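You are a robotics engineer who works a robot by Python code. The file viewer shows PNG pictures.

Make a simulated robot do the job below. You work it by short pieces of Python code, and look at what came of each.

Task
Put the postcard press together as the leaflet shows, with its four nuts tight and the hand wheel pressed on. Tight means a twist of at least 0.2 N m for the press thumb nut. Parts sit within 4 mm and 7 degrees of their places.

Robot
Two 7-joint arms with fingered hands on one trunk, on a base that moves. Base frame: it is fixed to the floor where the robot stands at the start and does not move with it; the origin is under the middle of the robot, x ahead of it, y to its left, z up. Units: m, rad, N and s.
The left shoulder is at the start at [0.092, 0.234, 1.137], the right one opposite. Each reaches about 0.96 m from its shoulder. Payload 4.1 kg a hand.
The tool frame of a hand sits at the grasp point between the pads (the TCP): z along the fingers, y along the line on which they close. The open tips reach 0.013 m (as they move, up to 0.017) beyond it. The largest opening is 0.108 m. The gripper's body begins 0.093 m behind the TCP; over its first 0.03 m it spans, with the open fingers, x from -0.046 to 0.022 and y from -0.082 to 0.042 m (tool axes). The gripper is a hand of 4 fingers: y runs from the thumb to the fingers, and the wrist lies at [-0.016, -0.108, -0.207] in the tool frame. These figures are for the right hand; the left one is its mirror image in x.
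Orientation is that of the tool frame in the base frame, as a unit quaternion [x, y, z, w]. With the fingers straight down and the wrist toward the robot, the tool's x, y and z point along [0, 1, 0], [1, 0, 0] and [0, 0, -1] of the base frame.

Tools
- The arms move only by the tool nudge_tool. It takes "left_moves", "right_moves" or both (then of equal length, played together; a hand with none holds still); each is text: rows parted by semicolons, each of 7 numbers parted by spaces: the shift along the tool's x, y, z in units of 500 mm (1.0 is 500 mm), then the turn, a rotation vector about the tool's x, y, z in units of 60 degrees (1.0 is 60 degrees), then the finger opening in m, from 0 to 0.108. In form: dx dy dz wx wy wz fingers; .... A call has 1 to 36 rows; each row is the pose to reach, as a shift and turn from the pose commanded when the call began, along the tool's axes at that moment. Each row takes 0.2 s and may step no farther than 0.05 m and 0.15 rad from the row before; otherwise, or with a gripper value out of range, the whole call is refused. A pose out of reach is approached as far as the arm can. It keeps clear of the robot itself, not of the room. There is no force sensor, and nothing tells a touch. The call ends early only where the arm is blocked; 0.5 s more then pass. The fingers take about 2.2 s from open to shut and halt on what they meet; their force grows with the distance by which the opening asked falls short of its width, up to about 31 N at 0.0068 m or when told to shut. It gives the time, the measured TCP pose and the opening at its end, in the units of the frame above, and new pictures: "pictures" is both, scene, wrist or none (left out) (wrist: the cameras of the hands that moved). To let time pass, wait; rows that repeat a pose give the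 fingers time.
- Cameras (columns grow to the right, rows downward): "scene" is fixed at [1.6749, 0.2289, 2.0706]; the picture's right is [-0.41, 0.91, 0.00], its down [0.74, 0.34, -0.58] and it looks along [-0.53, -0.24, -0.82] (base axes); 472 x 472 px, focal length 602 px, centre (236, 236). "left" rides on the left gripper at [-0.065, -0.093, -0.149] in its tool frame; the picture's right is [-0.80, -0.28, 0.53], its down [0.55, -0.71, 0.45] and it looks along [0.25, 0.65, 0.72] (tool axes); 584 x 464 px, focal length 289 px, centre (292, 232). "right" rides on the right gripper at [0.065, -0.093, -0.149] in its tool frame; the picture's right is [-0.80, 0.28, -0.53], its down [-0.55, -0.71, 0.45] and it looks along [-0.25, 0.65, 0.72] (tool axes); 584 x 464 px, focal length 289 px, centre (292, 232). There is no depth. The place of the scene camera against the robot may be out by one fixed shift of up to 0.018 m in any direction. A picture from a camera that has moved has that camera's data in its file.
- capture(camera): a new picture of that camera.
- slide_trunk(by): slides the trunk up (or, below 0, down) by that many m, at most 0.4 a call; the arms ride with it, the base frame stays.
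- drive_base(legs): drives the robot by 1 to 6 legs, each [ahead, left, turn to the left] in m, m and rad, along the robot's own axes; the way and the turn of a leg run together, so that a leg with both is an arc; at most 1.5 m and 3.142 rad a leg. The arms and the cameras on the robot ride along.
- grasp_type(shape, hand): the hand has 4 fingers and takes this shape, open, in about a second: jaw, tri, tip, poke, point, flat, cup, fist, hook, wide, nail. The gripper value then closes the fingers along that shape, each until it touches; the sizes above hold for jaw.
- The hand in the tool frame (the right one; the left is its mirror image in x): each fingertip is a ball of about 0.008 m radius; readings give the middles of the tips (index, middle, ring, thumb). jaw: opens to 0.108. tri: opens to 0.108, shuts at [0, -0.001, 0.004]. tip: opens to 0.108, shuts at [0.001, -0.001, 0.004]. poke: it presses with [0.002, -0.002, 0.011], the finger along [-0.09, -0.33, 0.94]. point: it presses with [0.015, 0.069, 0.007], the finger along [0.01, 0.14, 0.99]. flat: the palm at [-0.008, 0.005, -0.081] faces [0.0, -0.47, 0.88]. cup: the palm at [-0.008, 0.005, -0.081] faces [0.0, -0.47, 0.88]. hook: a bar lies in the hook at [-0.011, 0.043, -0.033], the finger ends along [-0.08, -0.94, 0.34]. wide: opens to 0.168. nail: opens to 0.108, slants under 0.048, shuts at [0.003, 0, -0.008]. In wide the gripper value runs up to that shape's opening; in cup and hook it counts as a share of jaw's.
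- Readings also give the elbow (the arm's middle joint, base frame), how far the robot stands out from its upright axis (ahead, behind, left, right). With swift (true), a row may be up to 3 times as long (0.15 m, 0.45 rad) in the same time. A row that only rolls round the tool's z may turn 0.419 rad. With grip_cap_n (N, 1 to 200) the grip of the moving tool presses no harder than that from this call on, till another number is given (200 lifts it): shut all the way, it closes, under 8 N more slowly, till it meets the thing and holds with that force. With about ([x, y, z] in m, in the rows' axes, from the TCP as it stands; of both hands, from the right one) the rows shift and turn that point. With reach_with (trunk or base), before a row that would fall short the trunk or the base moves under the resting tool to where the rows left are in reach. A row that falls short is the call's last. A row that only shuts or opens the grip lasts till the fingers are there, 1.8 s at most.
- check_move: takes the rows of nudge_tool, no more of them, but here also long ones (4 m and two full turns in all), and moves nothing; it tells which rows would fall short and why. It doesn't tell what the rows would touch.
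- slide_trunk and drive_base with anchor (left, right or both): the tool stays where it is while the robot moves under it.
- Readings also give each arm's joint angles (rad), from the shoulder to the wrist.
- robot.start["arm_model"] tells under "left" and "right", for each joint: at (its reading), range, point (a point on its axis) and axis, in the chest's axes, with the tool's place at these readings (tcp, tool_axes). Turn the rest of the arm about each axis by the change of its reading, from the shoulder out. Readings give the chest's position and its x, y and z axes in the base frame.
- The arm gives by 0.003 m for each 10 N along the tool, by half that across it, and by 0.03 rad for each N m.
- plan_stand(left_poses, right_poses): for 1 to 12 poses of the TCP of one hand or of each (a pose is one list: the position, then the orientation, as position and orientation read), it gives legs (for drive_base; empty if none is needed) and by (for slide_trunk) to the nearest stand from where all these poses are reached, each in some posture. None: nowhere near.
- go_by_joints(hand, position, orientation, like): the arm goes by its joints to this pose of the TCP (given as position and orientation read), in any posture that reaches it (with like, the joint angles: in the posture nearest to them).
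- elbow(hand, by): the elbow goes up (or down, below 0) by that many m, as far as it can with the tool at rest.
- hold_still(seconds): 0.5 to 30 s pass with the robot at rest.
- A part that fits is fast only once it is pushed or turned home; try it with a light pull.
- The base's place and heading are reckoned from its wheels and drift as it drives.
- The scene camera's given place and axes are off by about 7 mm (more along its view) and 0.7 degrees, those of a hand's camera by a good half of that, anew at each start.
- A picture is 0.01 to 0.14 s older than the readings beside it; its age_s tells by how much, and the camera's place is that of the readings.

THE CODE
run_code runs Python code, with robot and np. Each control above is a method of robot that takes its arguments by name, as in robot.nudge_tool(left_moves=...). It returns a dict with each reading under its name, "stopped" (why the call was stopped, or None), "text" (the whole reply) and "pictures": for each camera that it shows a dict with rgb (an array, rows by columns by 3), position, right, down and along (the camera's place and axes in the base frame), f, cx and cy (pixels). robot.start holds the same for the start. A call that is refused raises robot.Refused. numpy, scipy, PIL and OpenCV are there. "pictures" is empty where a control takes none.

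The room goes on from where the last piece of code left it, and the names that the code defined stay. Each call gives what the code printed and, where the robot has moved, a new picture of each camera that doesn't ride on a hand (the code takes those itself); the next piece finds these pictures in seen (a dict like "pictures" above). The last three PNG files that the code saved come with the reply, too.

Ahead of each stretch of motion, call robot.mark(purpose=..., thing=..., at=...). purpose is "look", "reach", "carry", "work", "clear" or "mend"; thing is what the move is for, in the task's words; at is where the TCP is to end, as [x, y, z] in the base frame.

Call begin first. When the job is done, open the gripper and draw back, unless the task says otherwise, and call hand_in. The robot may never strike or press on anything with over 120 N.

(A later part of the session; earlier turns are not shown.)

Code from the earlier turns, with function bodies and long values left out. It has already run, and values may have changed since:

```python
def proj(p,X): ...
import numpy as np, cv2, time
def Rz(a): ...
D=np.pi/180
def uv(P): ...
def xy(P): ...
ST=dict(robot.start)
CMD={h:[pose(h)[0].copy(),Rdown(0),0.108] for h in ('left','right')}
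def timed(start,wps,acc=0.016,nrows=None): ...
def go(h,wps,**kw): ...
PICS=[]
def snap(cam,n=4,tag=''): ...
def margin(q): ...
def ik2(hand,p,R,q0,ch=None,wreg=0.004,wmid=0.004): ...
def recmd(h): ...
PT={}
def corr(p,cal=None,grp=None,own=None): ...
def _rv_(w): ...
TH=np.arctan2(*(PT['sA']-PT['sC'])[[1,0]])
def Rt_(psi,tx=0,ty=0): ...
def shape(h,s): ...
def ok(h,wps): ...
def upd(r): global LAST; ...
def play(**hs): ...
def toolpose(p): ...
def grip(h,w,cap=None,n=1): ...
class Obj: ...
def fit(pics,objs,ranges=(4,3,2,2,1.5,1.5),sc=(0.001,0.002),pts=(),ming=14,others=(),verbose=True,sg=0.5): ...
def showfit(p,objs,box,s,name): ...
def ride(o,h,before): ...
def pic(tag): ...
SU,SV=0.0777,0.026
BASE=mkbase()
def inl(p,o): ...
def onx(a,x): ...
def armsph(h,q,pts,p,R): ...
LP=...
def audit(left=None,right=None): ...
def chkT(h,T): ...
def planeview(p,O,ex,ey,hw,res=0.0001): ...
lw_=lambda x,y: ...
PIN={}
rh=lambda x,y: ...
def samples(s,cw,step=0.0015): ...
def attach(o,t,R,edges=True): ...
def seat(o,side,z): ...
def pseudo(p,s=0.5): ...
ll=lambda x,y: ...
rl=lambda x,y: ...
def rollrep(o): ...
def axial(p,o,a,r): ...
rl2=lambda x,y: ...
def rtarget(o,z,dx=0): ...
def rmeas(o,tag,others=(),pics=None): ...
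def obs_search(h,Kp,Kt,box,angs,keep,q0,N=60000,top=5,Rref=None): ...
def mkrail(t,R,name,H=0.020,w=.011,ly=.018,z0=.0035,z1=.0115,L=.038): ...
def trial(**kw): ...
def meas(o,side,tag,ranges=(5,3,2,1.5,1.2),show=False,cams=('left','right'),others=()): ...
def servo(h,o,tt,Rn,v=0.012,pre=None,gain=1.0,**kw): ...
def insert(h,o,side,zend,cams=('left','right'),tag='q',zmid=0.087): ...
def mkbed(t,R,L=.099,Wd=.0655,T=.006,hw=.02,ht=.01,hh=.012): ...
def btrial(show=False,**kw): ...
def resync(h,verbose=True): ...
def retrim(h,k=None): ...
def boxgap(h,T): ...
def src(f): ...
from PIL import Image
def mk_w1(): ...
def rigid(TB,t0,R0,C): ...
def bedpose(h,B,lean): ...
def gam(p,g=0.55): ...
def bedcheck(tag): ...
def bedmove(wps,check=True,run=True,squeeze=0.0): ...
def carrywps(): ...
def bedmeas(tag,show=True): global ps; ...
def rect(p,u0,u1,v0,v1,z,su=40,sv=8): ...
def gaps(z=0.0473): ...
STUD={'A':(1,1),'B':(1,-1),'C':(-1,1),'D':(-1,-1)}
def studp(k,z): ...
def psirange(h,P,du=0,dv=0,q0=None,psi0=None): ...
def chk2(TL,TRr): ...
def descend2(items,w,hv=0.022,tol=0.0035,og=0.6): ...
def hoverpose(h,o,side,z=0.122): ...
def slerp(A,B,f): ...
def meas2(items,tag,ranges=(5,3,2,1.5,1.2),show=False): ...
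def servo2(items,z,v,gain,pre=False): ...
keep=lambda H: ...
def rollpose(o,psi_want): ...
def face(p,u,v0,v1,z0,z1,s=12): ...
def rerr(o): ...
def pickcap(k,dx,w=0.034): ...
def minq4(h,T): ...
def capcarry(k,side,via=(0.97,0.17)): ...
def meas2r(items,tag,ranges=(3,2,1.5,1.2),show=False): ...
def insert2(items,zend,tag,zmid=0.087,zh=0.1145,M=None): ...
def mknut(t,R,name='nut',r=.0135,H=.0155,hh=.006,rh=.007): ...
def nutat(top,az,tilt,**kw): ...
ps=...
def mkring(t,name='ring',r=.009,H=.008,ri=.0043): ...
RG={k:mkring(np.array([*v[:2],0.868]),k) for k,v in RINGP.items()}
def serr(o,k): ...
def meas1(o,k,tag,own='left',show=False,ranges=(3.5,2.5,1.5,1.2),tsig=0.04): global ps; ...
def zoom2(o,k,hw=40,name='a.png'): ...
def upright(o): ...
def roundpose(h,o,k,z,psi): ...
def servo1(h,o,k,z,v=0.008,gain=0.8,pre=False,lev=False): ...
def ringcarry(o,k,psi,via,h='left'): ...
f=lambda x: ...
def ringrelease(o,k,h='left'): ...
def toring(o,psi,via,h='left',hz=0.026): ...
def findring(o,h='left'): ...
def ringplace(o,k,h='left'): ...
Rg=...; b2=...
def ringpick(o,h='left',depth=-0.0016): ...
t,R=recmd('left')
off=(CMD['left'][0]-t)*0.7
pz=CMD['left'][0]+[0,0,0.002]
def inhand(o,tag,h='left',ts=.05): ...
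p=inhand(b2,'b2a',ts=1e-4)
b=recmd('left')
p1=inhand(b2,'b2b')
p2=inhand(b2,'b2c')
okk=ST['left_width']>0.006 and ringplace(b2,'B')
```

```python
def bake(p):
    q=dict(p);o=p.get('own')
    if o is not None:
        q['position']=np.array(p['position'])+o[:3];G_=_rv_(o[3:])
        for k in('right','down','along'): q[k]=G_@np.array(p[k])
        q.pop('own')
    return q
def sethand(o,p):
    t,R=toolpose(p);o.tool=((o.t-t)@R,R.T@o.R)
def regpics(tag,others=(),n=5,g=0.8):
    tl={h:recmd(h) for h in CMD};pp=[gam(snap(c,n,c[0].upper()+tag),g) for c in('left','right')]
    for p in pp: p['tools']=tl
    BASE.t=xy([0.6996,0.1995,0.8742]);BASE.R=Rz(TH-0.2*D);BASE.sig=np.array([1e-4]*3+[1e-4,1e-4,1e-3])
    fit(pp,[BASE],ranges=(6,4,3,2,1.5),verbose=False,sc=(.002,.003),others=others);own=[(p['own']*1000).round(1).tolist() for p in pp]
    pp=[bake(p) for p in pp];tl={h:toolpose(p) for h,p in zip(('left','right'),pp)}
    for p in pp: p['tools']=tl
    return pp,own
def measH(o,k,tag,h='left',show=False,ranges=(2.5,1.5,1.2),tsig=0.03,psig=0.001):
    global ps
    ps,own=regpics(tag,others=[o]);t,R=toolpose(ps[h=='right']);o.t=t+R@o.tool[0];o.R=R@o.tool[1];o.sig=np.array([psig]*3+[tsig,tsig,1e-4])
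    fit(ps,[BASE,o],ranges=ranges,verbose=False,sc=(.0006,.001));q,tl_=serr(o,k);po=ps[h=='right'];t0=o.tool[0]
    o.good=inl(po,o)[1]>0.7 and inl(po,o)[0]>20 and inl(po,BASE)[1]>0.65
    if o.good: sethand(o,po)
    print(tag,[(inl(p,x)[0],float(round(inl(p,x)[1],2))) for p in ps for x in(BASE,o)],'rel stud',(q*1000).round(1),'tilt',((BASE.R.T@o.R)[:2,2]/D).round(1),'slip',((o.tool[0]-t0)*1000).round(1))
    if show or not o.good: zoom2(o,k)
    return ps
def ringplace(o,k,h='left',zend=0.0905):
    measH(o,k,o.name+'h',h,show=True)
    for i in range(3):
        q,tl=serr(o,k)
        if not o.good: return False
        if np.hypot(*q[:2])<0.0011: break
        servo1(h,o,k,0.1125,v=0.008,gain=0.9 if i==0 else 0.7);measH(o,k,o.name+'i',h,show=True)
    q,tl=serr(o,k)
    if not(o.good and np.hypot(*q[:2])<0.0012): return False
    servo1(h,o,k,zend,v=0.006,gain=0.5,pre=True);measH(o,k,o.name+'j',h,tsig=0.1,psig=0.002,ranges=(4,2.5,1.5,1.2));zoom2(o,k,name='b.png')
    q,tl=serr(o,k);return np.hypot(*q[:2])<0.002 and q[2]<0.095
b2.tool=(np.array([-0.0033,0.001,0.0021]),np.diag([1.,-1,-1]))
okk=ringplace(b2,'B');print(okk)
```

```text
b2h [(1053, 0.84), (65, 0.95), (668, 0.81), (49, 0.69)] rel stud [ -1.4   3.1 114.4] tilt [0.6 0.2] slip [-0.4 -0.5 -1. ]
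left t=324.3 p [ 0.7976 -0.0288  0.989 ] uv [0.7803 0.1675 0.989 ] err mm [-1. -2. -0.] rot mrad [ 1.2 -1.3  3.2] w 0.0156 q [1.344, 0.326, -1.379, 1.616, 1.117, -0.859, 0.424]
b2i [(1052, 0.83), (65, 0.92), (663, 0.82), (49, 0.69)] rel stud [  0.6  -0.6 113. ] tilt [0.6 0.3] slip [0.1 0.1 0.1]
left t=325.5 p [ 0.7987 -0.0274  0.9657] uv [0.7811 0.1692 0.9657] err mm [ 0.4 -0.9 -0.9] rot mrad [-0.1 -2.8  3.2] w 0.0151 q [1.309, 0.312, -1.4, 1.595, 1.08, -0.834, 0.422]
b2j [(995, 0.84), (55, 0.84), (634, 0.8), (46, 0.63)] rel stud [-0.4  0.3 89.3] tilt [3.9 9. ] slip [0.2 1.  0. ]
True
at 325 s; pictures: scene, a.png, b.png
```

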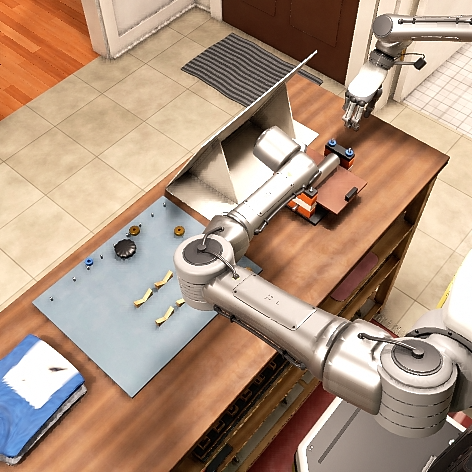

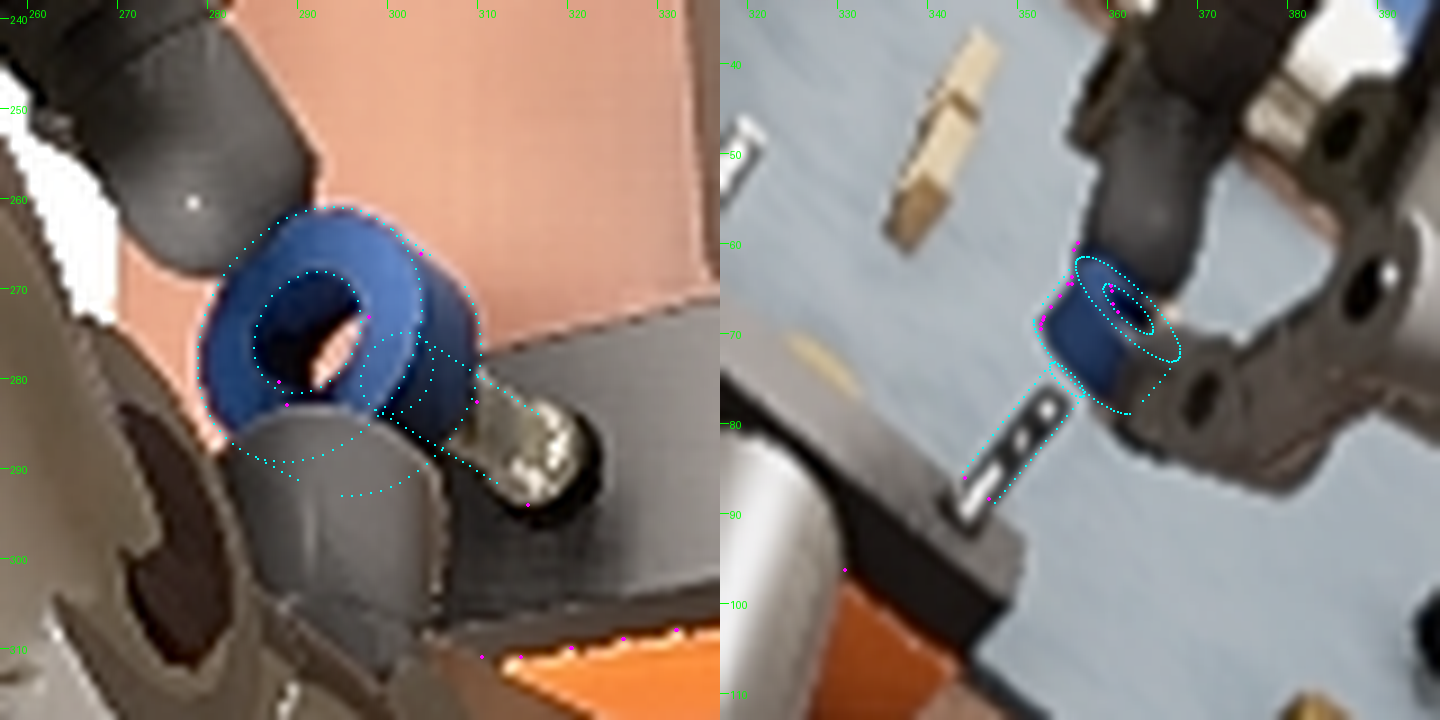

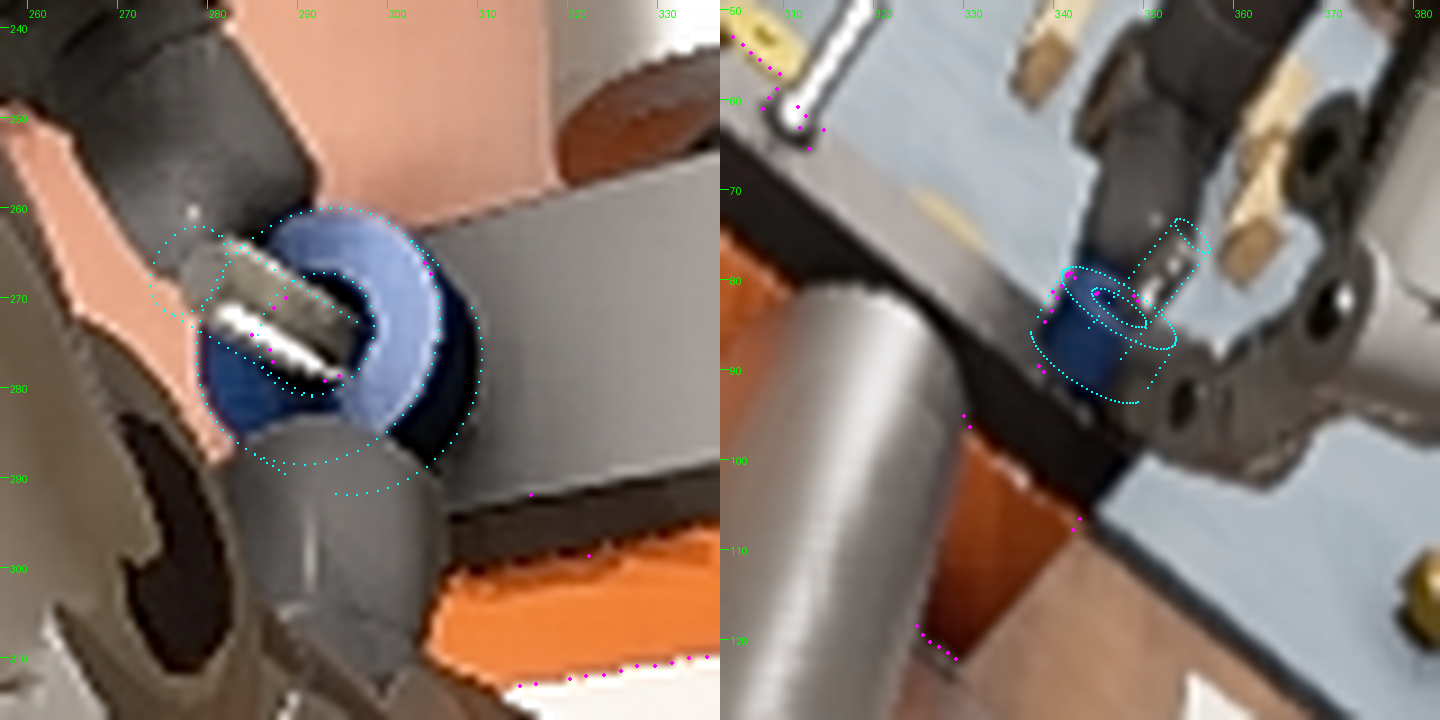

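```python
def ringrelease(o,k,h='left'):
    global ps
    robot.mark(purpose='clear',thing='blue ring',at=(CMD[h][0]+[0,0,0.03]).tolist())
    grip(h,0.028,8);ps,own=regpics(o.name+'r');o.t=studp(k,0.0875);o.R=np.eye(3);o.sig=np.array([.001,.001,.002,.03,.03,1e-4])
    fit(ps,[BASE,o],ranges=(3,2,1.5,1.2),verbose=False,sc=(.0006,.001));q,tl=serr(o,k);print([inl(p,o) for p in ps],(q*1000).round(1),tl);zoom2(o,k)
    return inl(ps[0],o)[1]>0.7 and abs(q[2]-0.0875)<0.002 and tl<5
okk=ringrelease(b2,'B');print(okk)
if okk:
    b4=RG['b4'];p=toring(b4,-78,(1.02,0.15),hz=0.028)
    print([((np.array(v)-b4.t)@toolpose(p)[1]*1000).round(0).tolist() for v in (PIN.values() if isinstance(PIN,dict) else PIN) if np.linalg.norm(np.array(v)[:2]-b4.t[:2])<0.05])
```

```text
left t=326.6 p [ 0.799  -0.0276  0.966 ] uv [0.7814 0.1691 0.966 ] err mm [ 0.7 -1.1 -0.6] rot mrad [-0.1 -2.8  3.2] w 0.0272 q [1.309, 0.312, -1.4, 1.597, 1.08, -0.836, 0.422]
tips [[-0.0012, 0.0215, -0.0074], [0.0082, -0.0041, -0.052], [0.0271, -0.0079, -0.0609], [0.0002, -0.0221, -0.0083]]
[(80, np.float64(0.8875)), (53, np.float64(0.6415094339622641))] [ 0.   0.5 87.8] 0.7606328281506992
True
min q4 1.02 box 0.056
18 rows; every row is in reach
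left fingertips at the last pose, as now bent (base frame): [[1.172, -0.406, 0.904], [1.183, -0.38, 0.948], [1.201, -0.377, 0.957], [1.175, -0.362, 0.905]]
left t=330.7 p [ 1.1749 -0.384   0.8932] uv [ 1.2332 -0.0844  0.8932] err mm [ 0.6 -0.6 -2.8] rot mrad [0.  2.  0.2] w 0.0276 q [1.072, 0.611, -1.241, 1.044, 0.737, -0.916, 1.112]
left cam-derived minus cmd mm [ 0.8  0.9 -2.3] mrad [-3.2  2.1  1.6]
(83, np.float64(0.9879518072289156)) [ 1.2318 -0.0845  0.8671] [-1.7  1.1 26.5]
[[-26.0, -18.0, -12.0], [15.0, -9.0, -12.0]]
at 331 s; pictures: scene, a.png, c.png
```

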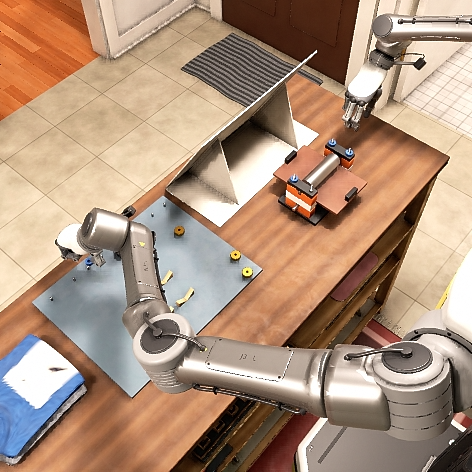

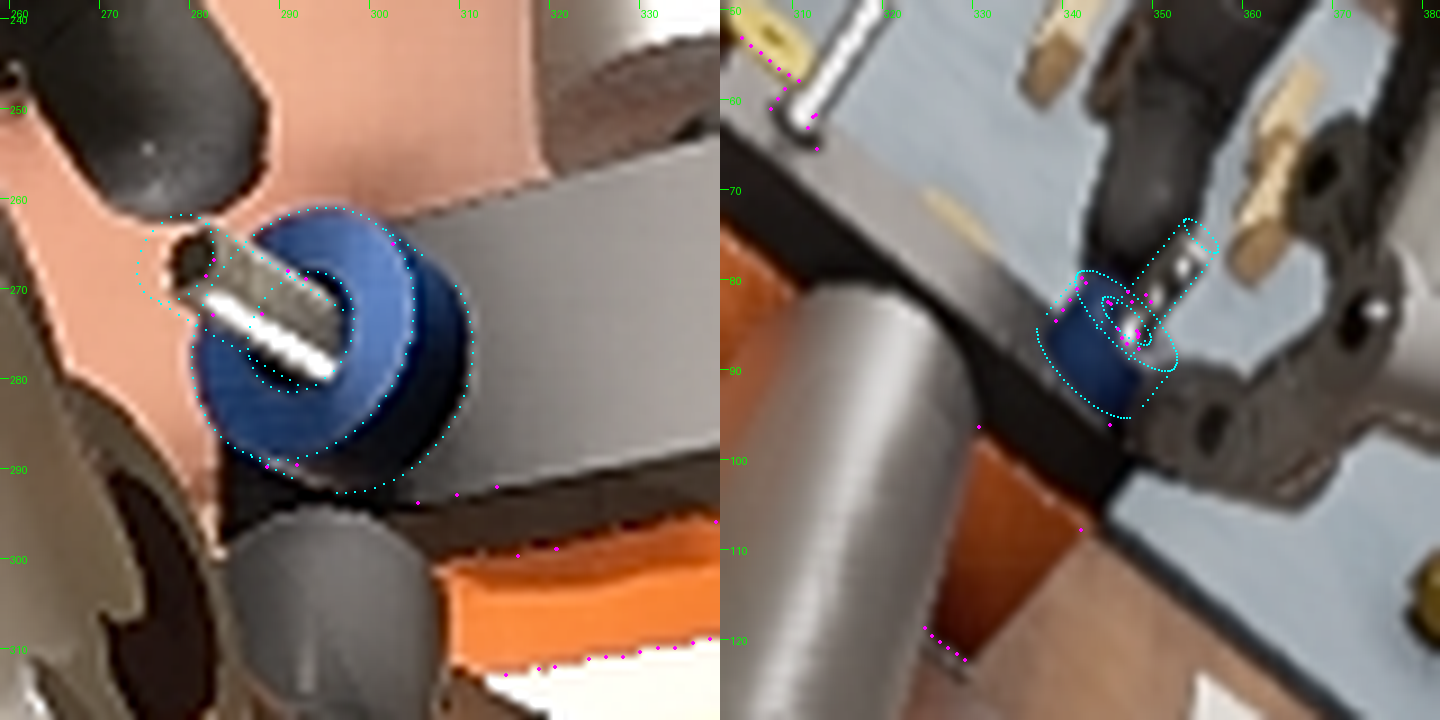

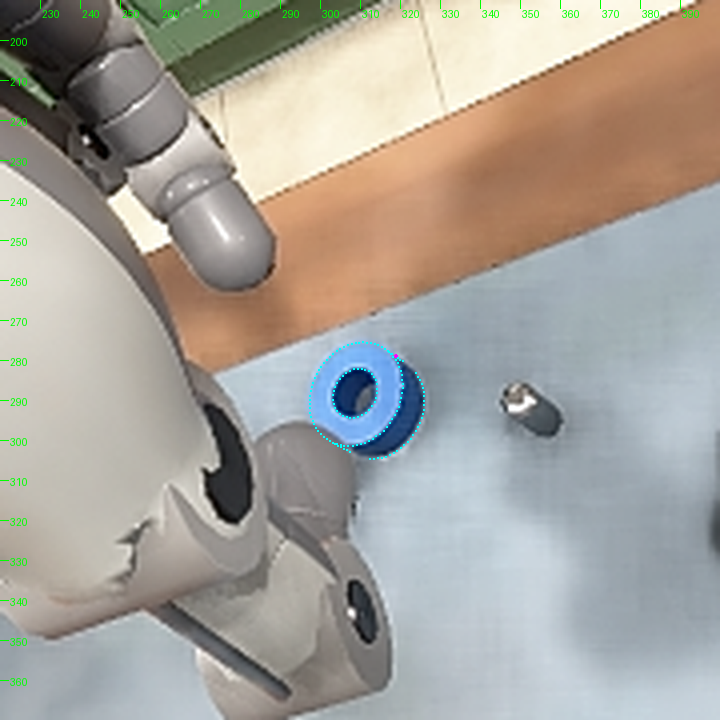

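```python
def ringpick(o,h='left',depth=0.0012):
    t,R=toolpose(PICS[-1]);it=(o.t-t)@R;d=R@(it-[-0.0017,0.0006,depth]);d[:2]*=0.8
    p0=CMD[h][0];go(h,[dict(p=p0+d*[1,1,0.4],v=0.01,r=0.004),dict(p=p0+d,v=0.006)]);resync(h)
    p=gam(snap(h,3,h[0]+o.name+'c'),0.8);fit([p],[o],sc=(1e-5,1e-5),verbose=False);t,R=toolpose(p);it=(o.t-t)@R;print(inl(p,o),(it*1000).round(1),ST[h+'_fingertips'])
    if not(abs(it[0]+0.0017)<0.002 and abs(it[1])<0.0045 and it[2]<0.003): showfit(p,[o],(240,210,340,330),7,'c.png');return False
    grip(h,0.0,4,n=2);inhand(o,o.name+'a',ts=1e-4)
    robot.mark(purpose='carry',thing='fourth blue ring',at=studp('A',0.09).tolist())
    b=recmd(h);go(h,[dict(p=CMD[h][0]+[0,0,0.014],v=0.007)],grip_cap_n=2);ride(o,h,b)
    p=inhand(o,o.name+'b');showfit(p,[o],(240,210,340,330),7,'c.png');o.R=upright(o);sethand(o,p)
    return inl(p,o)[1]>0.75 and ST[h+'_width']>0.012 and o.tool[0][2]<0.004
if ringpick(b4):
    ringcarry(b4,'A',-130,(1.02,0.16));print(ST['left_fingertips'],ST['left_width'])
    okk=ST['left_width']>0.006 and ringplace(b4,'A');print(okk)
```

```text
left t=331.7 p [ 1.1737 -0.3851  0.8718] uv [ 1.2323 -0.0857  0.8718] err mm [-0.6 -1.3  1.1] rot mrad [0.  2.  0.2] w 0.0276 q [1.063, 0.569, -1.272, 0.96, 0.738, -0.855, 1.108]
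left cam-derived minus cmd mm [-0.  -2.1  0.5] mrad [-3.4  1.1  3.5]
(83, np.float64(0.9879518072289156)) [-0.3 -1.   4.3] [[-0.0012, 0.0215, -0.0074], [0.0093, -0.004, -0.0506], [0.0262, -0.009, -0.0596], [0.0002, -0.0221, -0.0083]]
at 332 s; pictures: scene, c.png
```

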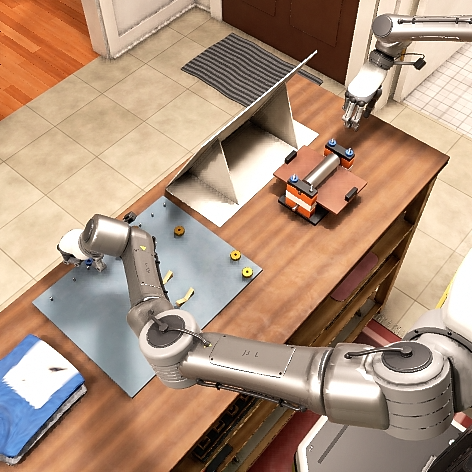

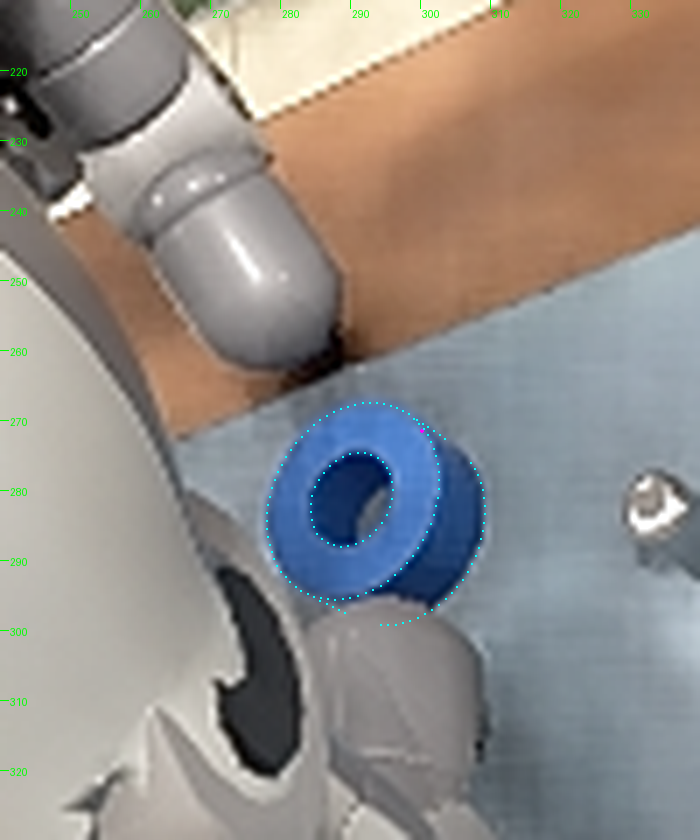

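```python
o=b4;h='left';R=CMD[h][1]
go(h,[dict(p=CMD[h][0]+R@[0.0011,-0.0012,0.0021],v=0.004)])
p=gam(snap(h,3,'lb4e'),0.8);fit([p],[o],sc=(1e-5,1e-5),verbose=False);t,R=toolpose(p);it=(o.t-t)@R;print(inl(p,o),(it*1000).round(1))
okk=False
if abs(it[0]+0.0017)<0.002 and it[2]<0.003:
    grip(h,0.0,4,n=2);p=inhand(o,'b4a',ts=1e-4);showfit(p,[o],(240,210,340,330),7,'c.png')
    if 0.009<ST['left_width']<0.0168:
        robot.mark(purpose='carry',thing='fourth blue ring',at=studp('A',0.09).tolist())
        b=recmd(h);go(h,[dict(p=CMD[h][0]+[0,0,0.014],v=0.007)],grip_cap_n=2);ride(o,h,b)
        p=inhand(o,'b4b');showfit(p,[o],(240,210,340,330),7,'c.png');o.R=upright(o);sethand(o,p)
        if inl(p,o)[1]>0.75 and ST[h+'_width']>0.012 and o.tool[0][2]<0.004:
            ringcarry(b4,'A',-130,(1.02,0.16));print(ST['left_fingertips'],ST['left_width'])
            okk=ST['left_width']>0.006 and ringplace(b4,'A')
print(okk)
```

```text
left t=332.2 p [ 1.1745 -0.3848  0.8681] uv [ 1.233  -0.0852  0.8681] err mm [-0.9 -2.1 -0.5] rot mrad [-2.   2.   0.2] w 0.0276 q [1.058, 0.572, -1.271, 0.967, 0.73, -0.855, 1.115]
(93, np.float64(0.978494623655914)) [-1.1  0.6  2.2]
left t=333.7 p [ 1.1734 -0.3839  0.8684] uv [ 1.2317 -0.0846  0.8684] err mm [-2.  -1.2 -0.2] rot mrad [-2.   2.   0.2] w 0.0137 q [1.058, 0.572, -1.271, 0.97, 0.728, -0.857, 1.117]
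tips [[-0.003, 0.0144, -0.0084], [0.0093, -0.0039, -0.057], [0.0272, -0.0074, -0.0648], [-0.0013, -0.0143, -0.0092]]
b4a 333.7 (45, np.float64(0.9777777777777777)) [-0.9  1.7  3.2] [-0.1  0.2] top px [288.79 276.72] 0.0137
left t=334.8 p [ 1.175  -0.3841  0.8825] uv [ 1.2333 -0.0844  0.8825] err mm [-0.4 -1.4 -0.1] rot mrad [-2.   2.   0.2] w 0.0117 q [1.065, 0.593, -1.258, 1.009, 0.731, -0.885, 1.117]
b4b 334.8 (54, np.float64(0.9629629629629629)) [-1.2  1.2  3.7] [-0.2  0.8] top px [289.77 277.22] 0.0117
False
at 335 s; pictures: scene, c.png
```

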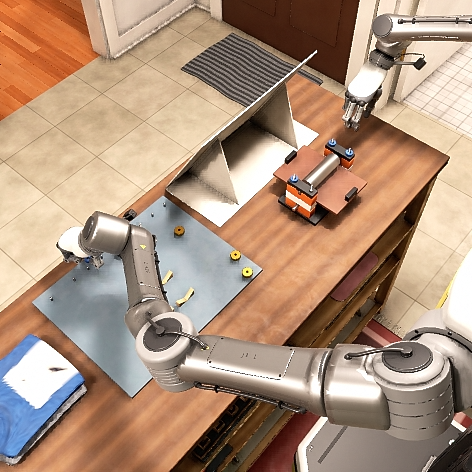

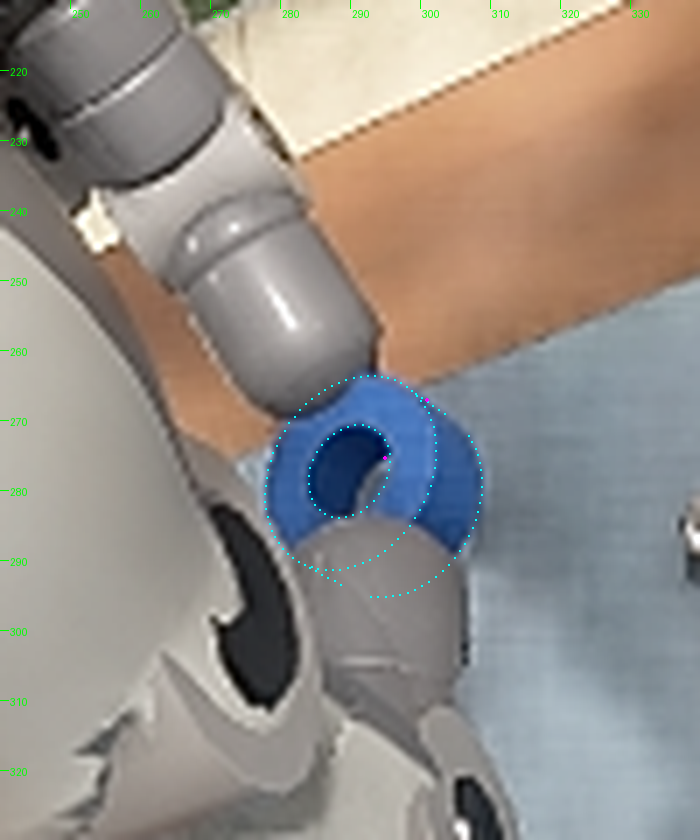

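```python
p1=inhand(b4,'b4b');upd(robot.hold_still(seconds=1.2));p2=inhand(b4,'b4c');print(ST['left_fingertips'])
Image.fromarray(np.hstack([np.array(showfit(q,[b4],(260,245,320,305),10,'a.png')) for q in(p1,p2)])).save('a.png')
```

```text
b4b 334.8 (54, np.float64(0.9629629629629629)) [-1.2  1.2  3.7] [-0.2  0.9] top px [289.77 277.22] 0.0117
b4c 336.0 (51, np.float64(0.9803921568627451)) [-1.   1.2  3.8] [-0.1  0.9] top px [289.51 277.4 ] 0.0119
[[-0.0027, 0.0152, -0.0066], [0.0093, -0.0046, -0.0558], [0.0266, -0.0063, -0.0641], [0.0, -0.014, -0.0084]]
at 336 s; pictures: scene, a.png
```

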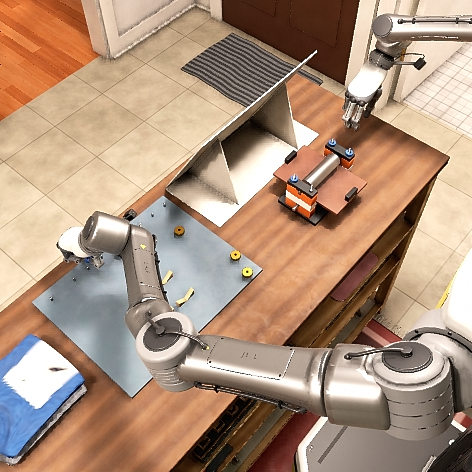

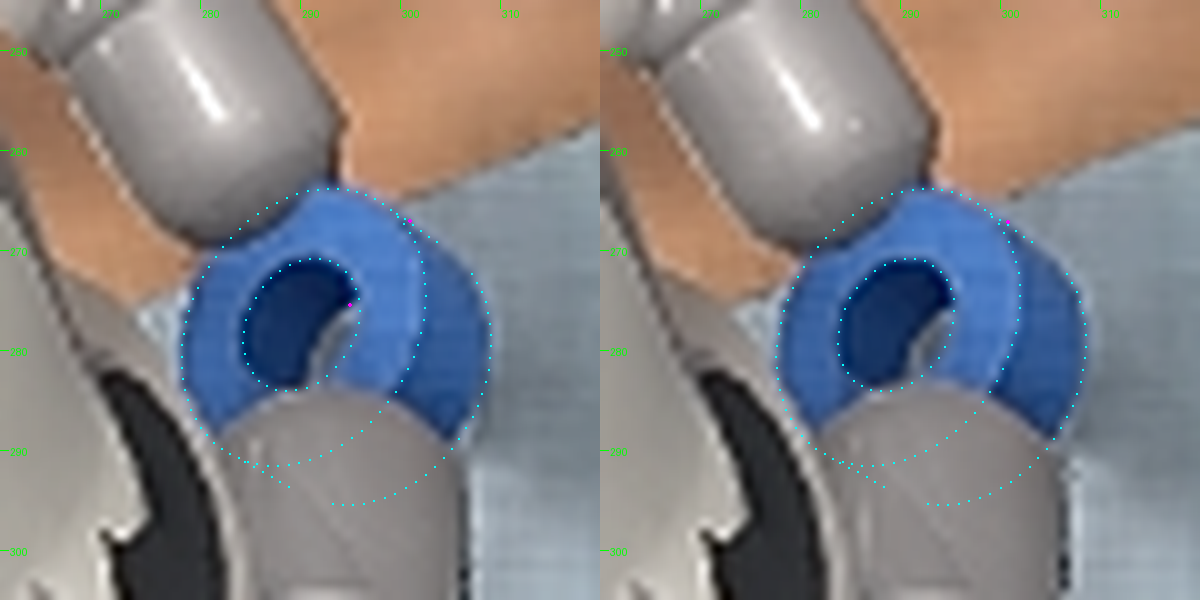

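```python
b4.R=upright(b4);sethand(b4,p2)
ringcarry(b4,'A',-130,(0.95,0.2));print(ST['left_fingertips'],ST['left_width'])
okk=ST['left_width']>0.006 and ringplace(b4,'A');print(okk)
```

```text
min q4 1.01 box 0.094
19 rows; every row is in reach
left fingertips at the last pose, as now bent (base frame): [[0.799, 0.019, 1.004], [0.821, 0.021, 1.053], [0.834, 0.009, 1.061], [0.823, 0.035, 1.006]]
left t=340.3 p [0.8112 0.0277 0.9977] uv [0.7797 0.2257 0.9977] err mm [-1.6  0.3  0.9] rot mrad [ 2.7 -3.6 -3.9] w 0.0118 q [1.26, 0.271, -1.379, 1.848, 0.667, -1.272, 1.192]
left cam-derived minus cmd mm [-1.4  0.6  1. ] mrad [ 2.2 -1.9 -2.1]
[[-0.0027, 0.0152, -0.0066], [0.0093, -0.0046, -0.0558], [0.0266, -0.0063, -0.0641], [0.0, -0.014, -0.0084]] 0.0118
b4h [(597, 0.81), (52, 0.92), (674, 0.8), (52, 0.67)] rel stud [ -1.2   1.3 119.7] tilt [0. 0.] slip [-0.5 -0.4 -0.9]
left t=341.5 p [0.8124 0.0246 0.9899] uv [0.7816 0.2229 0.9899] err mm [-1.2 -1.4  0.3] rot mrad [ 2.6 -3.6 -3. ] w 0.0118 q [1.248, 0.272, -1.386, 1.843, 0.654, -1.264, 1.19]
b4i [(588, 0.81), (52, 0.94), (672, 0.81), (51, 0.65)] rel stud [  0.7   0.5 113. ] tilt [ 0.1 -0.6] slip [-0.1 -0.1  0. ]
left t=342.9 p [0.8125 0.0243 0.9673] uv [0.7818 0.2227 0.9673] err mm [-0.8 -1.6  0.2] rot mrad [ 2.6 -3.6 -3. ] w 0.0119 q [1.211, 0.264, -1.412, 1.813, 0.614, -1.234, 1.187]
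b4j [(550, 0.81), (56, 0.86), (630, 0.82), (20, 0.7)] rel stud [ 0.1 -0.1 90.2] tilt [ 5.7 -4.9] slip [-1.8  0.  -1. ]
True
at 343 s; pictures: scene, a.png, b.png
```

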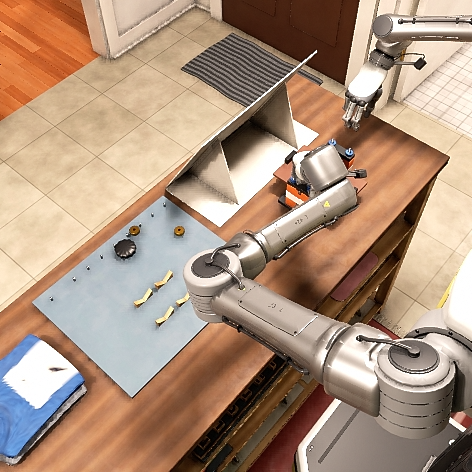

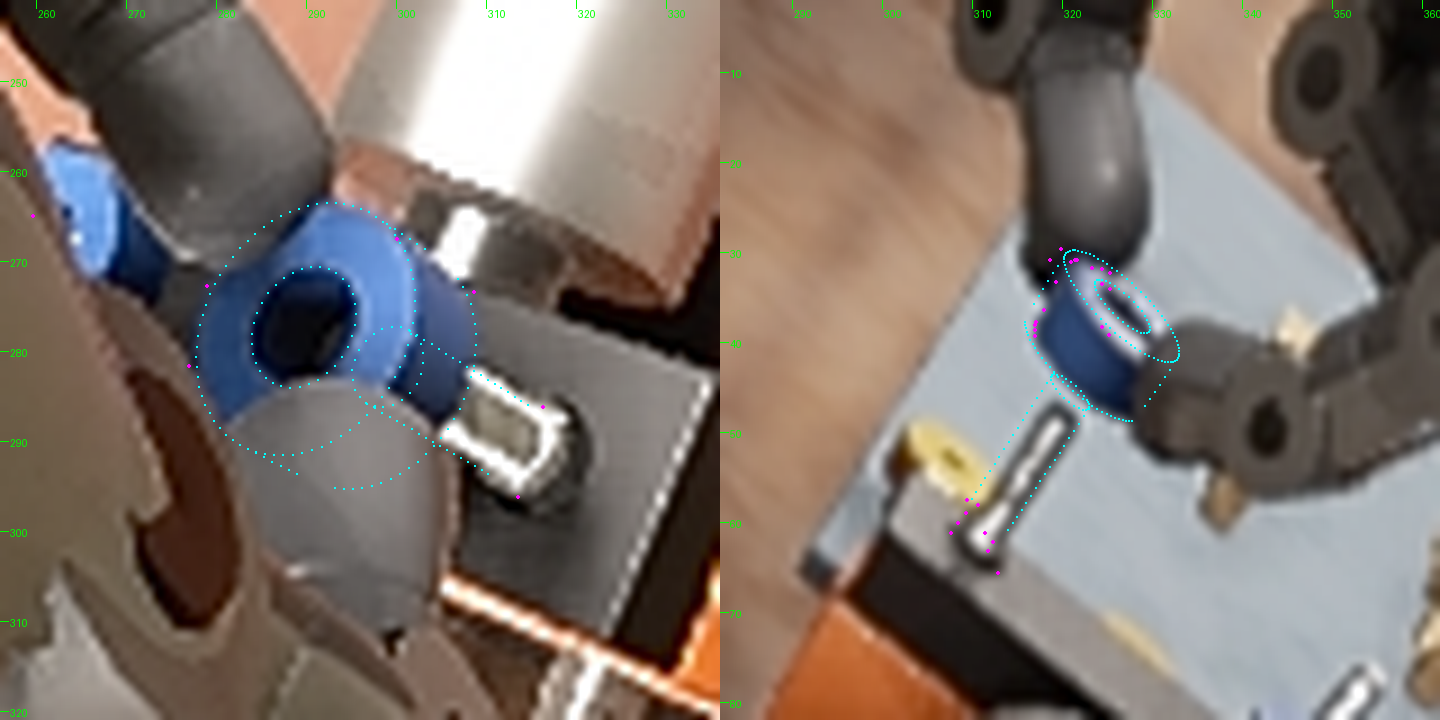

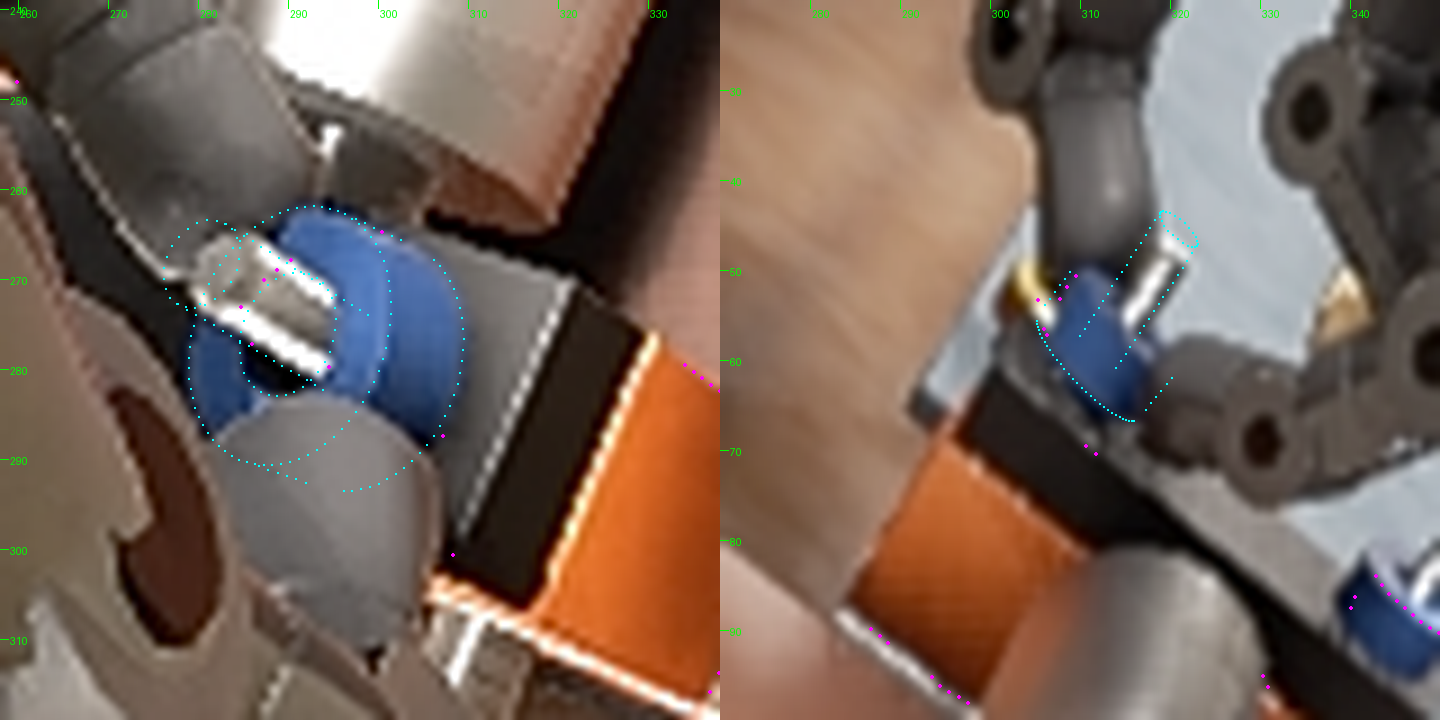

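```python
okk=ringrelease(b4,'A');print(okk)
for k in 'ABCD':
    c_=np.array([STUD[k][0]*SU,STUD[k][1]*SV,0]);BASE.occl.append((c_+[-.007,-.007,.0875],c_+[.007,.007,.0955]))
def mknut(t,name='nut',r=.0127,H=.0163,hh=.0067,rh=.0078):
    o=Obj(name,t,np.eye(3),(.003,.003,.0007,1e-4,1e-4,1e-4),cyls=[((0,0,hh),(0,0,H),r),((0,0,0),(0,0,hh),rh)],circs=[((0,0,H),(0,0,1),.0031,'top'),((0,0,H),(0,0,1),r,'top'),((0,0,hh),(0,0,-1),r,'rim'),((0,0,0),(0,0,-1),rh,'rim')],occl=[((-r*.68,-r*.68,hh),(r*.68,r*.68,H))])
    o.H=H;o.r=r;o.hh=hh;o.rh=rh
    def samples(cw,step=0.0015):
        P,T=Obj.samples(o,cw,step);c=(cw-o.t)@o.R
        if not len(P): return P,T
        f=(hh-P[:,2])/(c[2]-P[:,2]);X=P+(c-P)*f[:,None];k=~((P[:,2]<hh-1e-5)&(np.hypot(X[:,0],X[:,1])<r+0.0006));return P[k],T[k]
    o.samples=samples;return o
best=[];PP=[pic('lb1'),pic('lb1b')]
for r in(.0123,.0127,.0131):
  for H in(.0153,.016,.0167):
    o=mknut(np.array([*PT['n2'][:2],0.8672]),r=r,H=H,hh=H-0.0096);o.sig[2]=1e-4;fit(PP,[o],ranges=(5,3,2,1.5),sc=(.0005,1e-5),verbose=False);rr=np.concatenate([m[3] for q in PP for m in q['M']])
    best.append((round(float(np.mean(np.minimum(rr**2,1))),3),r,H,uv(o.t).round(4).tolist()))
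print(sorted(best)[:4])
def psirange(h,P,q0,psi0,du=0):
    Ps=P-xy([du,0,0]);out=[];q0,e,pts=ik2(h,Ps,Rt_(psi0),q0,wreg=0.002,wmid=0.002)
    for sg in(-1,1):
        q=q0;last=None;ql=q0
        for k in range(0,60):
            ps_=psi0+sg*5*k;q,e,pts=ik2(h,Ps,Rt_(ps_),q,wreg=0.006,wmid=0.002)
            C_,Rr=armsph(h,q,pts,Ps,Rt_(ps_));gap=(np.linalg.norm((C_+xy([du,0,0]))[:,None]-LP,axis=2)-Rr[:,None]).min()
            if e>0.001 or margin(q)<0.12 or gap<0.02 or q[3]<0.9: break
            last=ps_;ql=q
        out.append((last,ql.round(1).tolist(),round(gap,3)))
    return out
for du in(0,-0.06):
  for k in 'AB': print(du,'left',k,psirange('left',studp(k,0.115),np.array(ST['left_joint angles']),-130,du))
  for k in 'CD': print(du,'right',k,psirange('right',studp(k,0.115),np.array(ST['right_joint angles']),0,du))
```

```text
left t=344.3 p [0.8129 0.024  0.967 ] uv [0.7822 0.2225 0.967 ] err mm [-0.4 -1.9 -0.1] rot mrad [ 2.6 -3.6 -3. ] w 0.0269 q [1.211, 0.264, -1.412, 1.813, 0.614, -1.234, 1.187]
tips [[-0.0006, 0.0223, -0.007], [0.0084, -0.0038, -0.0508], [0.0272, -0.0077, -0.0603], [0.0001, -0.0231, -0.0089]]
[(79, np.float64(0.8860759493670886)), (73, np.float64(0.6027397260273972))] [-0.3 -0.7 87. ] 2.6299880645155946
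True
[(0.406, 0.0127, 0.0167, [0.9942, 0.1714, 0.8671]), (0.413, 0.0127, 0.016, [0.9941, 0.1712, 0.8671]), (0.416, 0.0127, 0.0153, [0.9939, 0.171, 0.8671]), (0.422, 0.0123, 0.0153, [0.9941, 0.1711, 0.8671])]
0 left A [(-250, [1.5, -0.0, -1.2, 0.9, 2.0, -1.6, -1.6], np.float64(0.054)), (-15, [1.9, -0.2, -1.9, 1.1, 1.9, -1.6, 2.9], np.float64(0.114))]
0 left B [(-220, [1.4, 0.1, -1.1, 1.0, 1.9, -1.3, -1.2], np.float64(0.033)), (-20, [1.8, -0.3, -1.8, 0.9, 1.7, -1.7, 2.7], np.float64(0.072))]
0 right C [(-175, [1.4, 1.2, -1.7, 2.2, 1.2, -1.7, 2.9], np.float64(0.098)), (135, [1.6, 1.1, -1.8, 1.9, 1.8, -1.7, -2.9], np.float64(0.054))]
0 right D [(-185, [1.5, 1.1, -1.8, 2.0, 1.3, -1.7, 2.9], np.float64(0.032)), (85, [1.4, 1.0, -1.6, 1.4, 2.2, -1.7, -2.4], np.float64(0.02))]
-0.06 left A [(-285, [1.6, -0.0, -1.5, 0.9, 2.2, -1.8, -2.2], np.float64(0.053)), (-30, [1.9, -0.0, -1.9, 1.6, 1.7, -1.5, 2.9], np.float64(0.142))]
-0.06 left B [(-240, [1.4, 0.1, -1.2, 0.9, 2.0, -1.6, -1.6], np.float64(0.025)), (0, [1.9, -0.2, -2.0, 1.0, 2.1, -1.6, 2.9], np.float64(0.038))]
-0.06 right C [(-165, [1.4, 1.1, -1.7, 2.3, 1.1, -1.7, 2.8], np.float64(0.115)), (145, [1.6, 1.0, -1.9, 2.0, 1.8, -1.6, -2.9], np.float64(0.06))]
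-0.06 right D [(-175, [1.5, 1.0, -1.8, 2.0, 1.3, -1.7, 2.9], np.float64(0.046)), (85, [1.4, 0.9, -1.6, 1.4, 2.2, -1.7, -2.3], np.float64(0.02))]
at 344 s; pictures: scene, a.png
```

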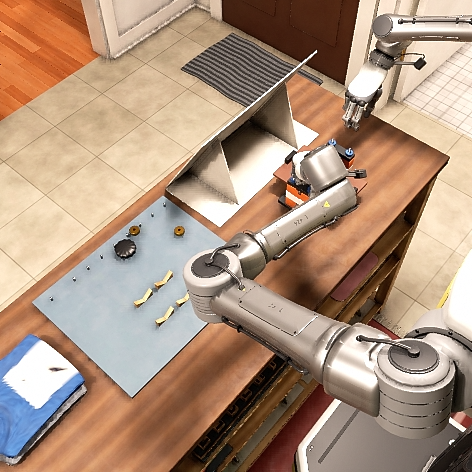

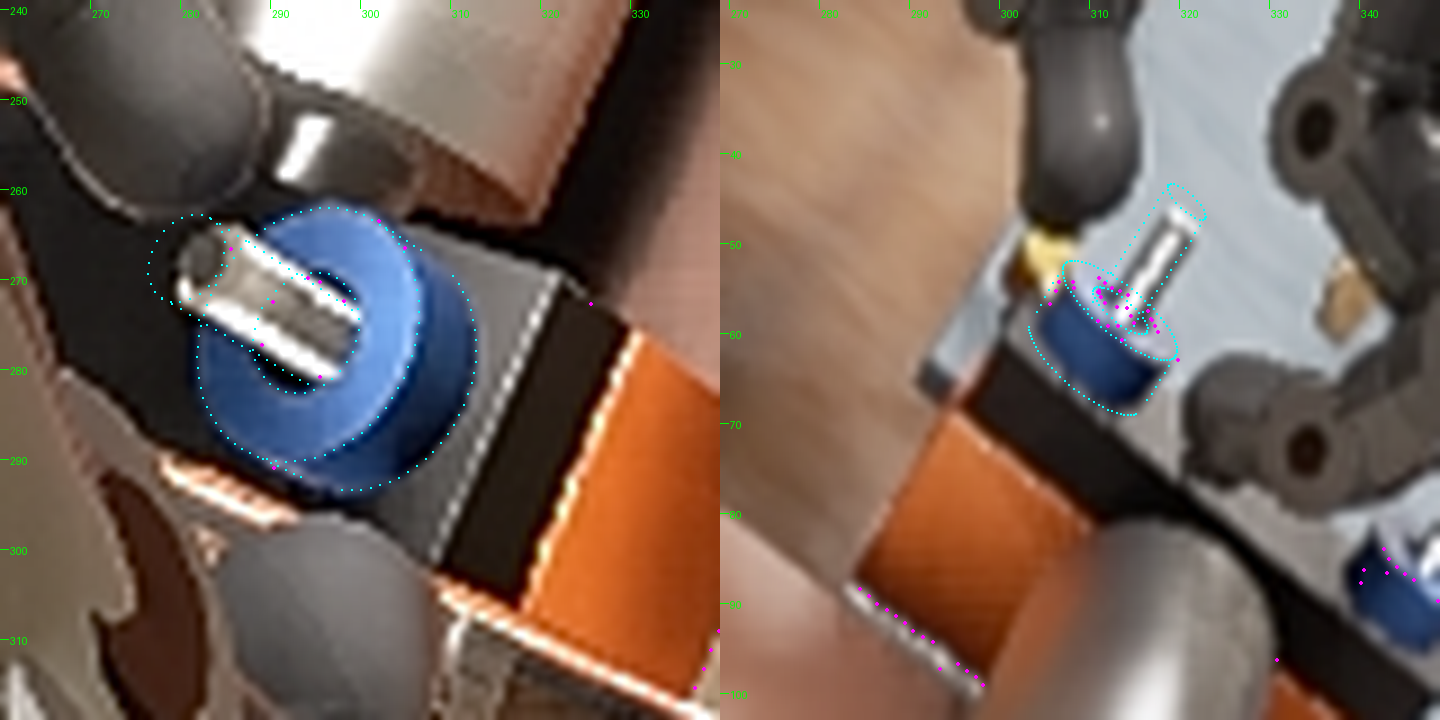

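```python
NU={k:mknut(np.array([*PT[k][:2],0.8675]),k) for k in('n1','n2','n3','n4')}
def nutfit(o,tag,h):
    p=gam(snap(h,4,h[0]+tag),0.9);o.sig=np.array([.003,.003,.0007,1e-4,1e-4,1e-4]);fit([p],[o],ranges=(4,3,2,1.5),sc=(1e-5,1e-5),verbose=False);t,R=toolpose(p)
    print(tag,inl(p,o),uv(o.t),'in tool',((o.t-t)@R*1000).round(1));return p
def tonut(o,psi,via,h='left',hz=0.06,w=0.08,run=True):
    Rg=Rt_(psi);pl0=CMD[h][0];ppre=o.t+[0,0,hz];zf=max(pl0[2]+0.035,1.015)
    lw=[dict(p=np.array([pl0[0],pl0[1],zf]),v=0.02,r=0.012),dict(p=xy([via[0],via[1],zf]),R=slerp(CMD[h][1],Rg,0.6),r=0.06,w=(w+CMD[h][2])/2),dict(p=ppre+[0,0,0.03],R=Rg,r=0.025,w=w),dict(p=ppre,v=0.018)]
    T=timed(CMD[h],lw);print('min q4 %.2f box %.3f'%(minq4(h,T),boxgap(h,T)));audit(**{h:T})
    if not run: return T
    assert ok(h,lw) and minq4(h,T)>0.85
    robot.mark(purpose='reach',thing='thumb nut',at=(o.t+[0,0,0.015]).tolist())
    play(**{h:T});resync(h)
n3=NU['n3'];tonut(n3,-92,(0.97,0.19));shape('left','tri')
p=nutfit(n3,'n3a','left');showfit(p,[n3],(250,220,400,370),6,'a.png')
```

```text
min q4 1.51 box 0.050
left ik err 0.0000 margin 0.41 end q [ 1.17  0.57 -1.42  1.51  0.64 -1.11  1.39] leaflet gap 0.043
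right ik err 0.0000 margin 0.54 end q [ 0.73  1.28 -0.79  1.38  2.08 -1.31 -1.38] leaflet gap 0.099
arm gap 0.181
14 rows; every row is in reach
left fingertips at the last pose, as now bent (base frame): [[0.996, -0.254, 0.934], [1.013, -0.232, 0.978], [1.031, -0.233, 0.987], [1.009, -0.211, 0.936]]
left t=347.7 p [ 1.0035 -0.2308  0.9289] uv [1.0295 0.0222 0.9289] err mm [0.1 1.7 1.4] rot mrad [0.3 2.  1.5] w 0.0768 q [1.098, 0.55, -1.302, 1.527, 0.593, -1.182, 1.323]
left cam-derived minus cmd mm [-0.9  0.3  1.8] mrad [-4.   2.4  4.2]
left tri 0.1059 [[-0.0098, 0.059, 0.0039], [0.0093, 0.0591, 0.0057], [0.0272, -0.0077, -0.0603], [0.0072, -0.0602, 0.0019]]
n3a (121, np.float64(0.6528925619834711)) [1.0298 0.0195 0.8659] in tool [ 1.1  1.  63.6]
at 349 s; pictures: scene, a.png
```

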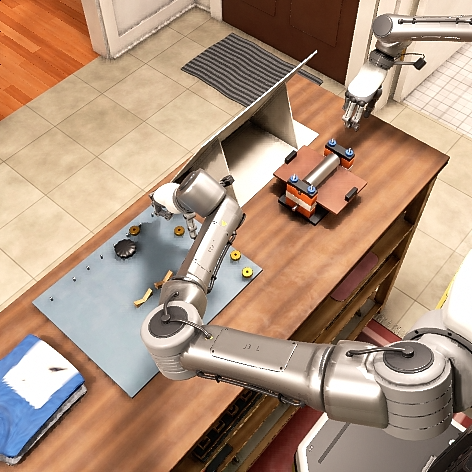

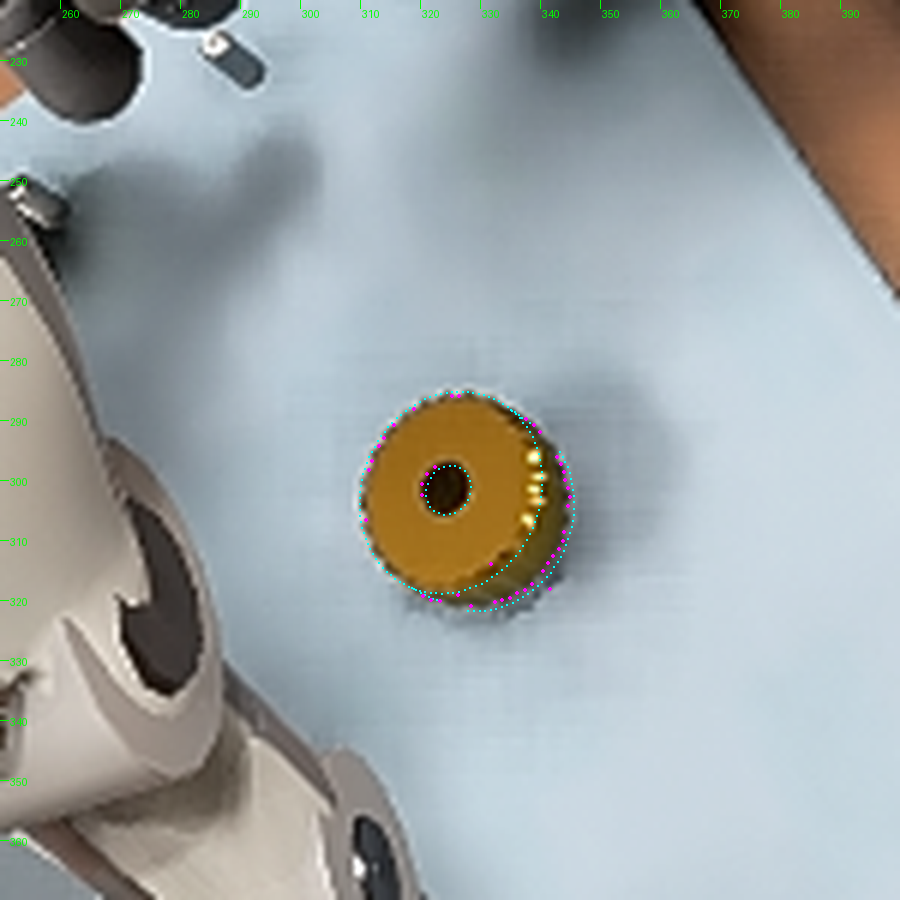

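```python
_mknut=mknut
def mknut(t,name='nut'):
    o=_mknut(t,name,r=.0124,H=.016,hh=.0069,rh=.0077);o.circs[1]=((0,0,o.H),(0,0,1),.0121,'top');o.circs[2]=((0,0,o.hh),(0,0,-1),.0121,'rim');return o
NU={k:mknut(np.array([*o.t[:2],0.8672]),k) for k,o in NU.items()};n3=NU['n3']
NIT=np.array([0.0,0.0013,0.0152])
def nutpick(o,h='left',cap=10):
    p=nutfit(o,o.name+'b',h);t,R=toolpose(p);o.t[2]=0.5*(o.t[2]+0.8672);it=(o.t-t)@R;d=R@(it-NIT);d[:2]*=0.85
    p0=CMD[h][0];go(h,[dict(p=p0+d+[0,0,0.02],v=0.012,r=0.006,w=0.04),dict(p=p0+d,v=0.007,w=0.037)]);resync(h)
    p=nutfit(o,o.name+'c',h);t,R=toolpose(p);e=(o.t-t)@R-NIT
    if inl(p,o)[1]<0.55 or np.abs(e[:2]).max()>0.0035 or abs(e[2])>0.0035: showfit(p,[o],(240,220,350,340),7,'a.png');return False
    if abs(e[2])>0.0018 or abs(e[0])>0.002: go(h,[dict(p=CMD[h][0]+R@e*0.7,v=0.004)])
    grip(h,0.0,cap,n=3);p=nutfit(o,o.name+'d',h);showfit(p,[o],(240,220,350,340),7,'a.png');sethand(o,p);return True
print(nutpick(n3))
```

```text
n3b (115, np.float64(0.7565217391304347)) [1.0291 0.0207 0.8686] in tool [ 0.3 -0.1 60.9]
left t=350.9 p [ 1.0029 -0.2318  0.8813] uv [1.0291 0.0211 0.8813] err mm [-0.9 -0.3  0.2] rot mrad [0.3 2.  1.5] w 0.0365 q [1.04, 0.506, -1.325, 1.443, 0.527, -1.114, 1.328]
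left cam-derived minus cmd mm [-1.4  0.4  0.9] mrad [-4.9  2.   0.4]
n3c (114, np.float64(0.543859649122807)) [1.0287 0.0213 0.8674] in tool [ 0.2  0.6 14.6]
False
at 351 s; pictures: scene, a.png
```

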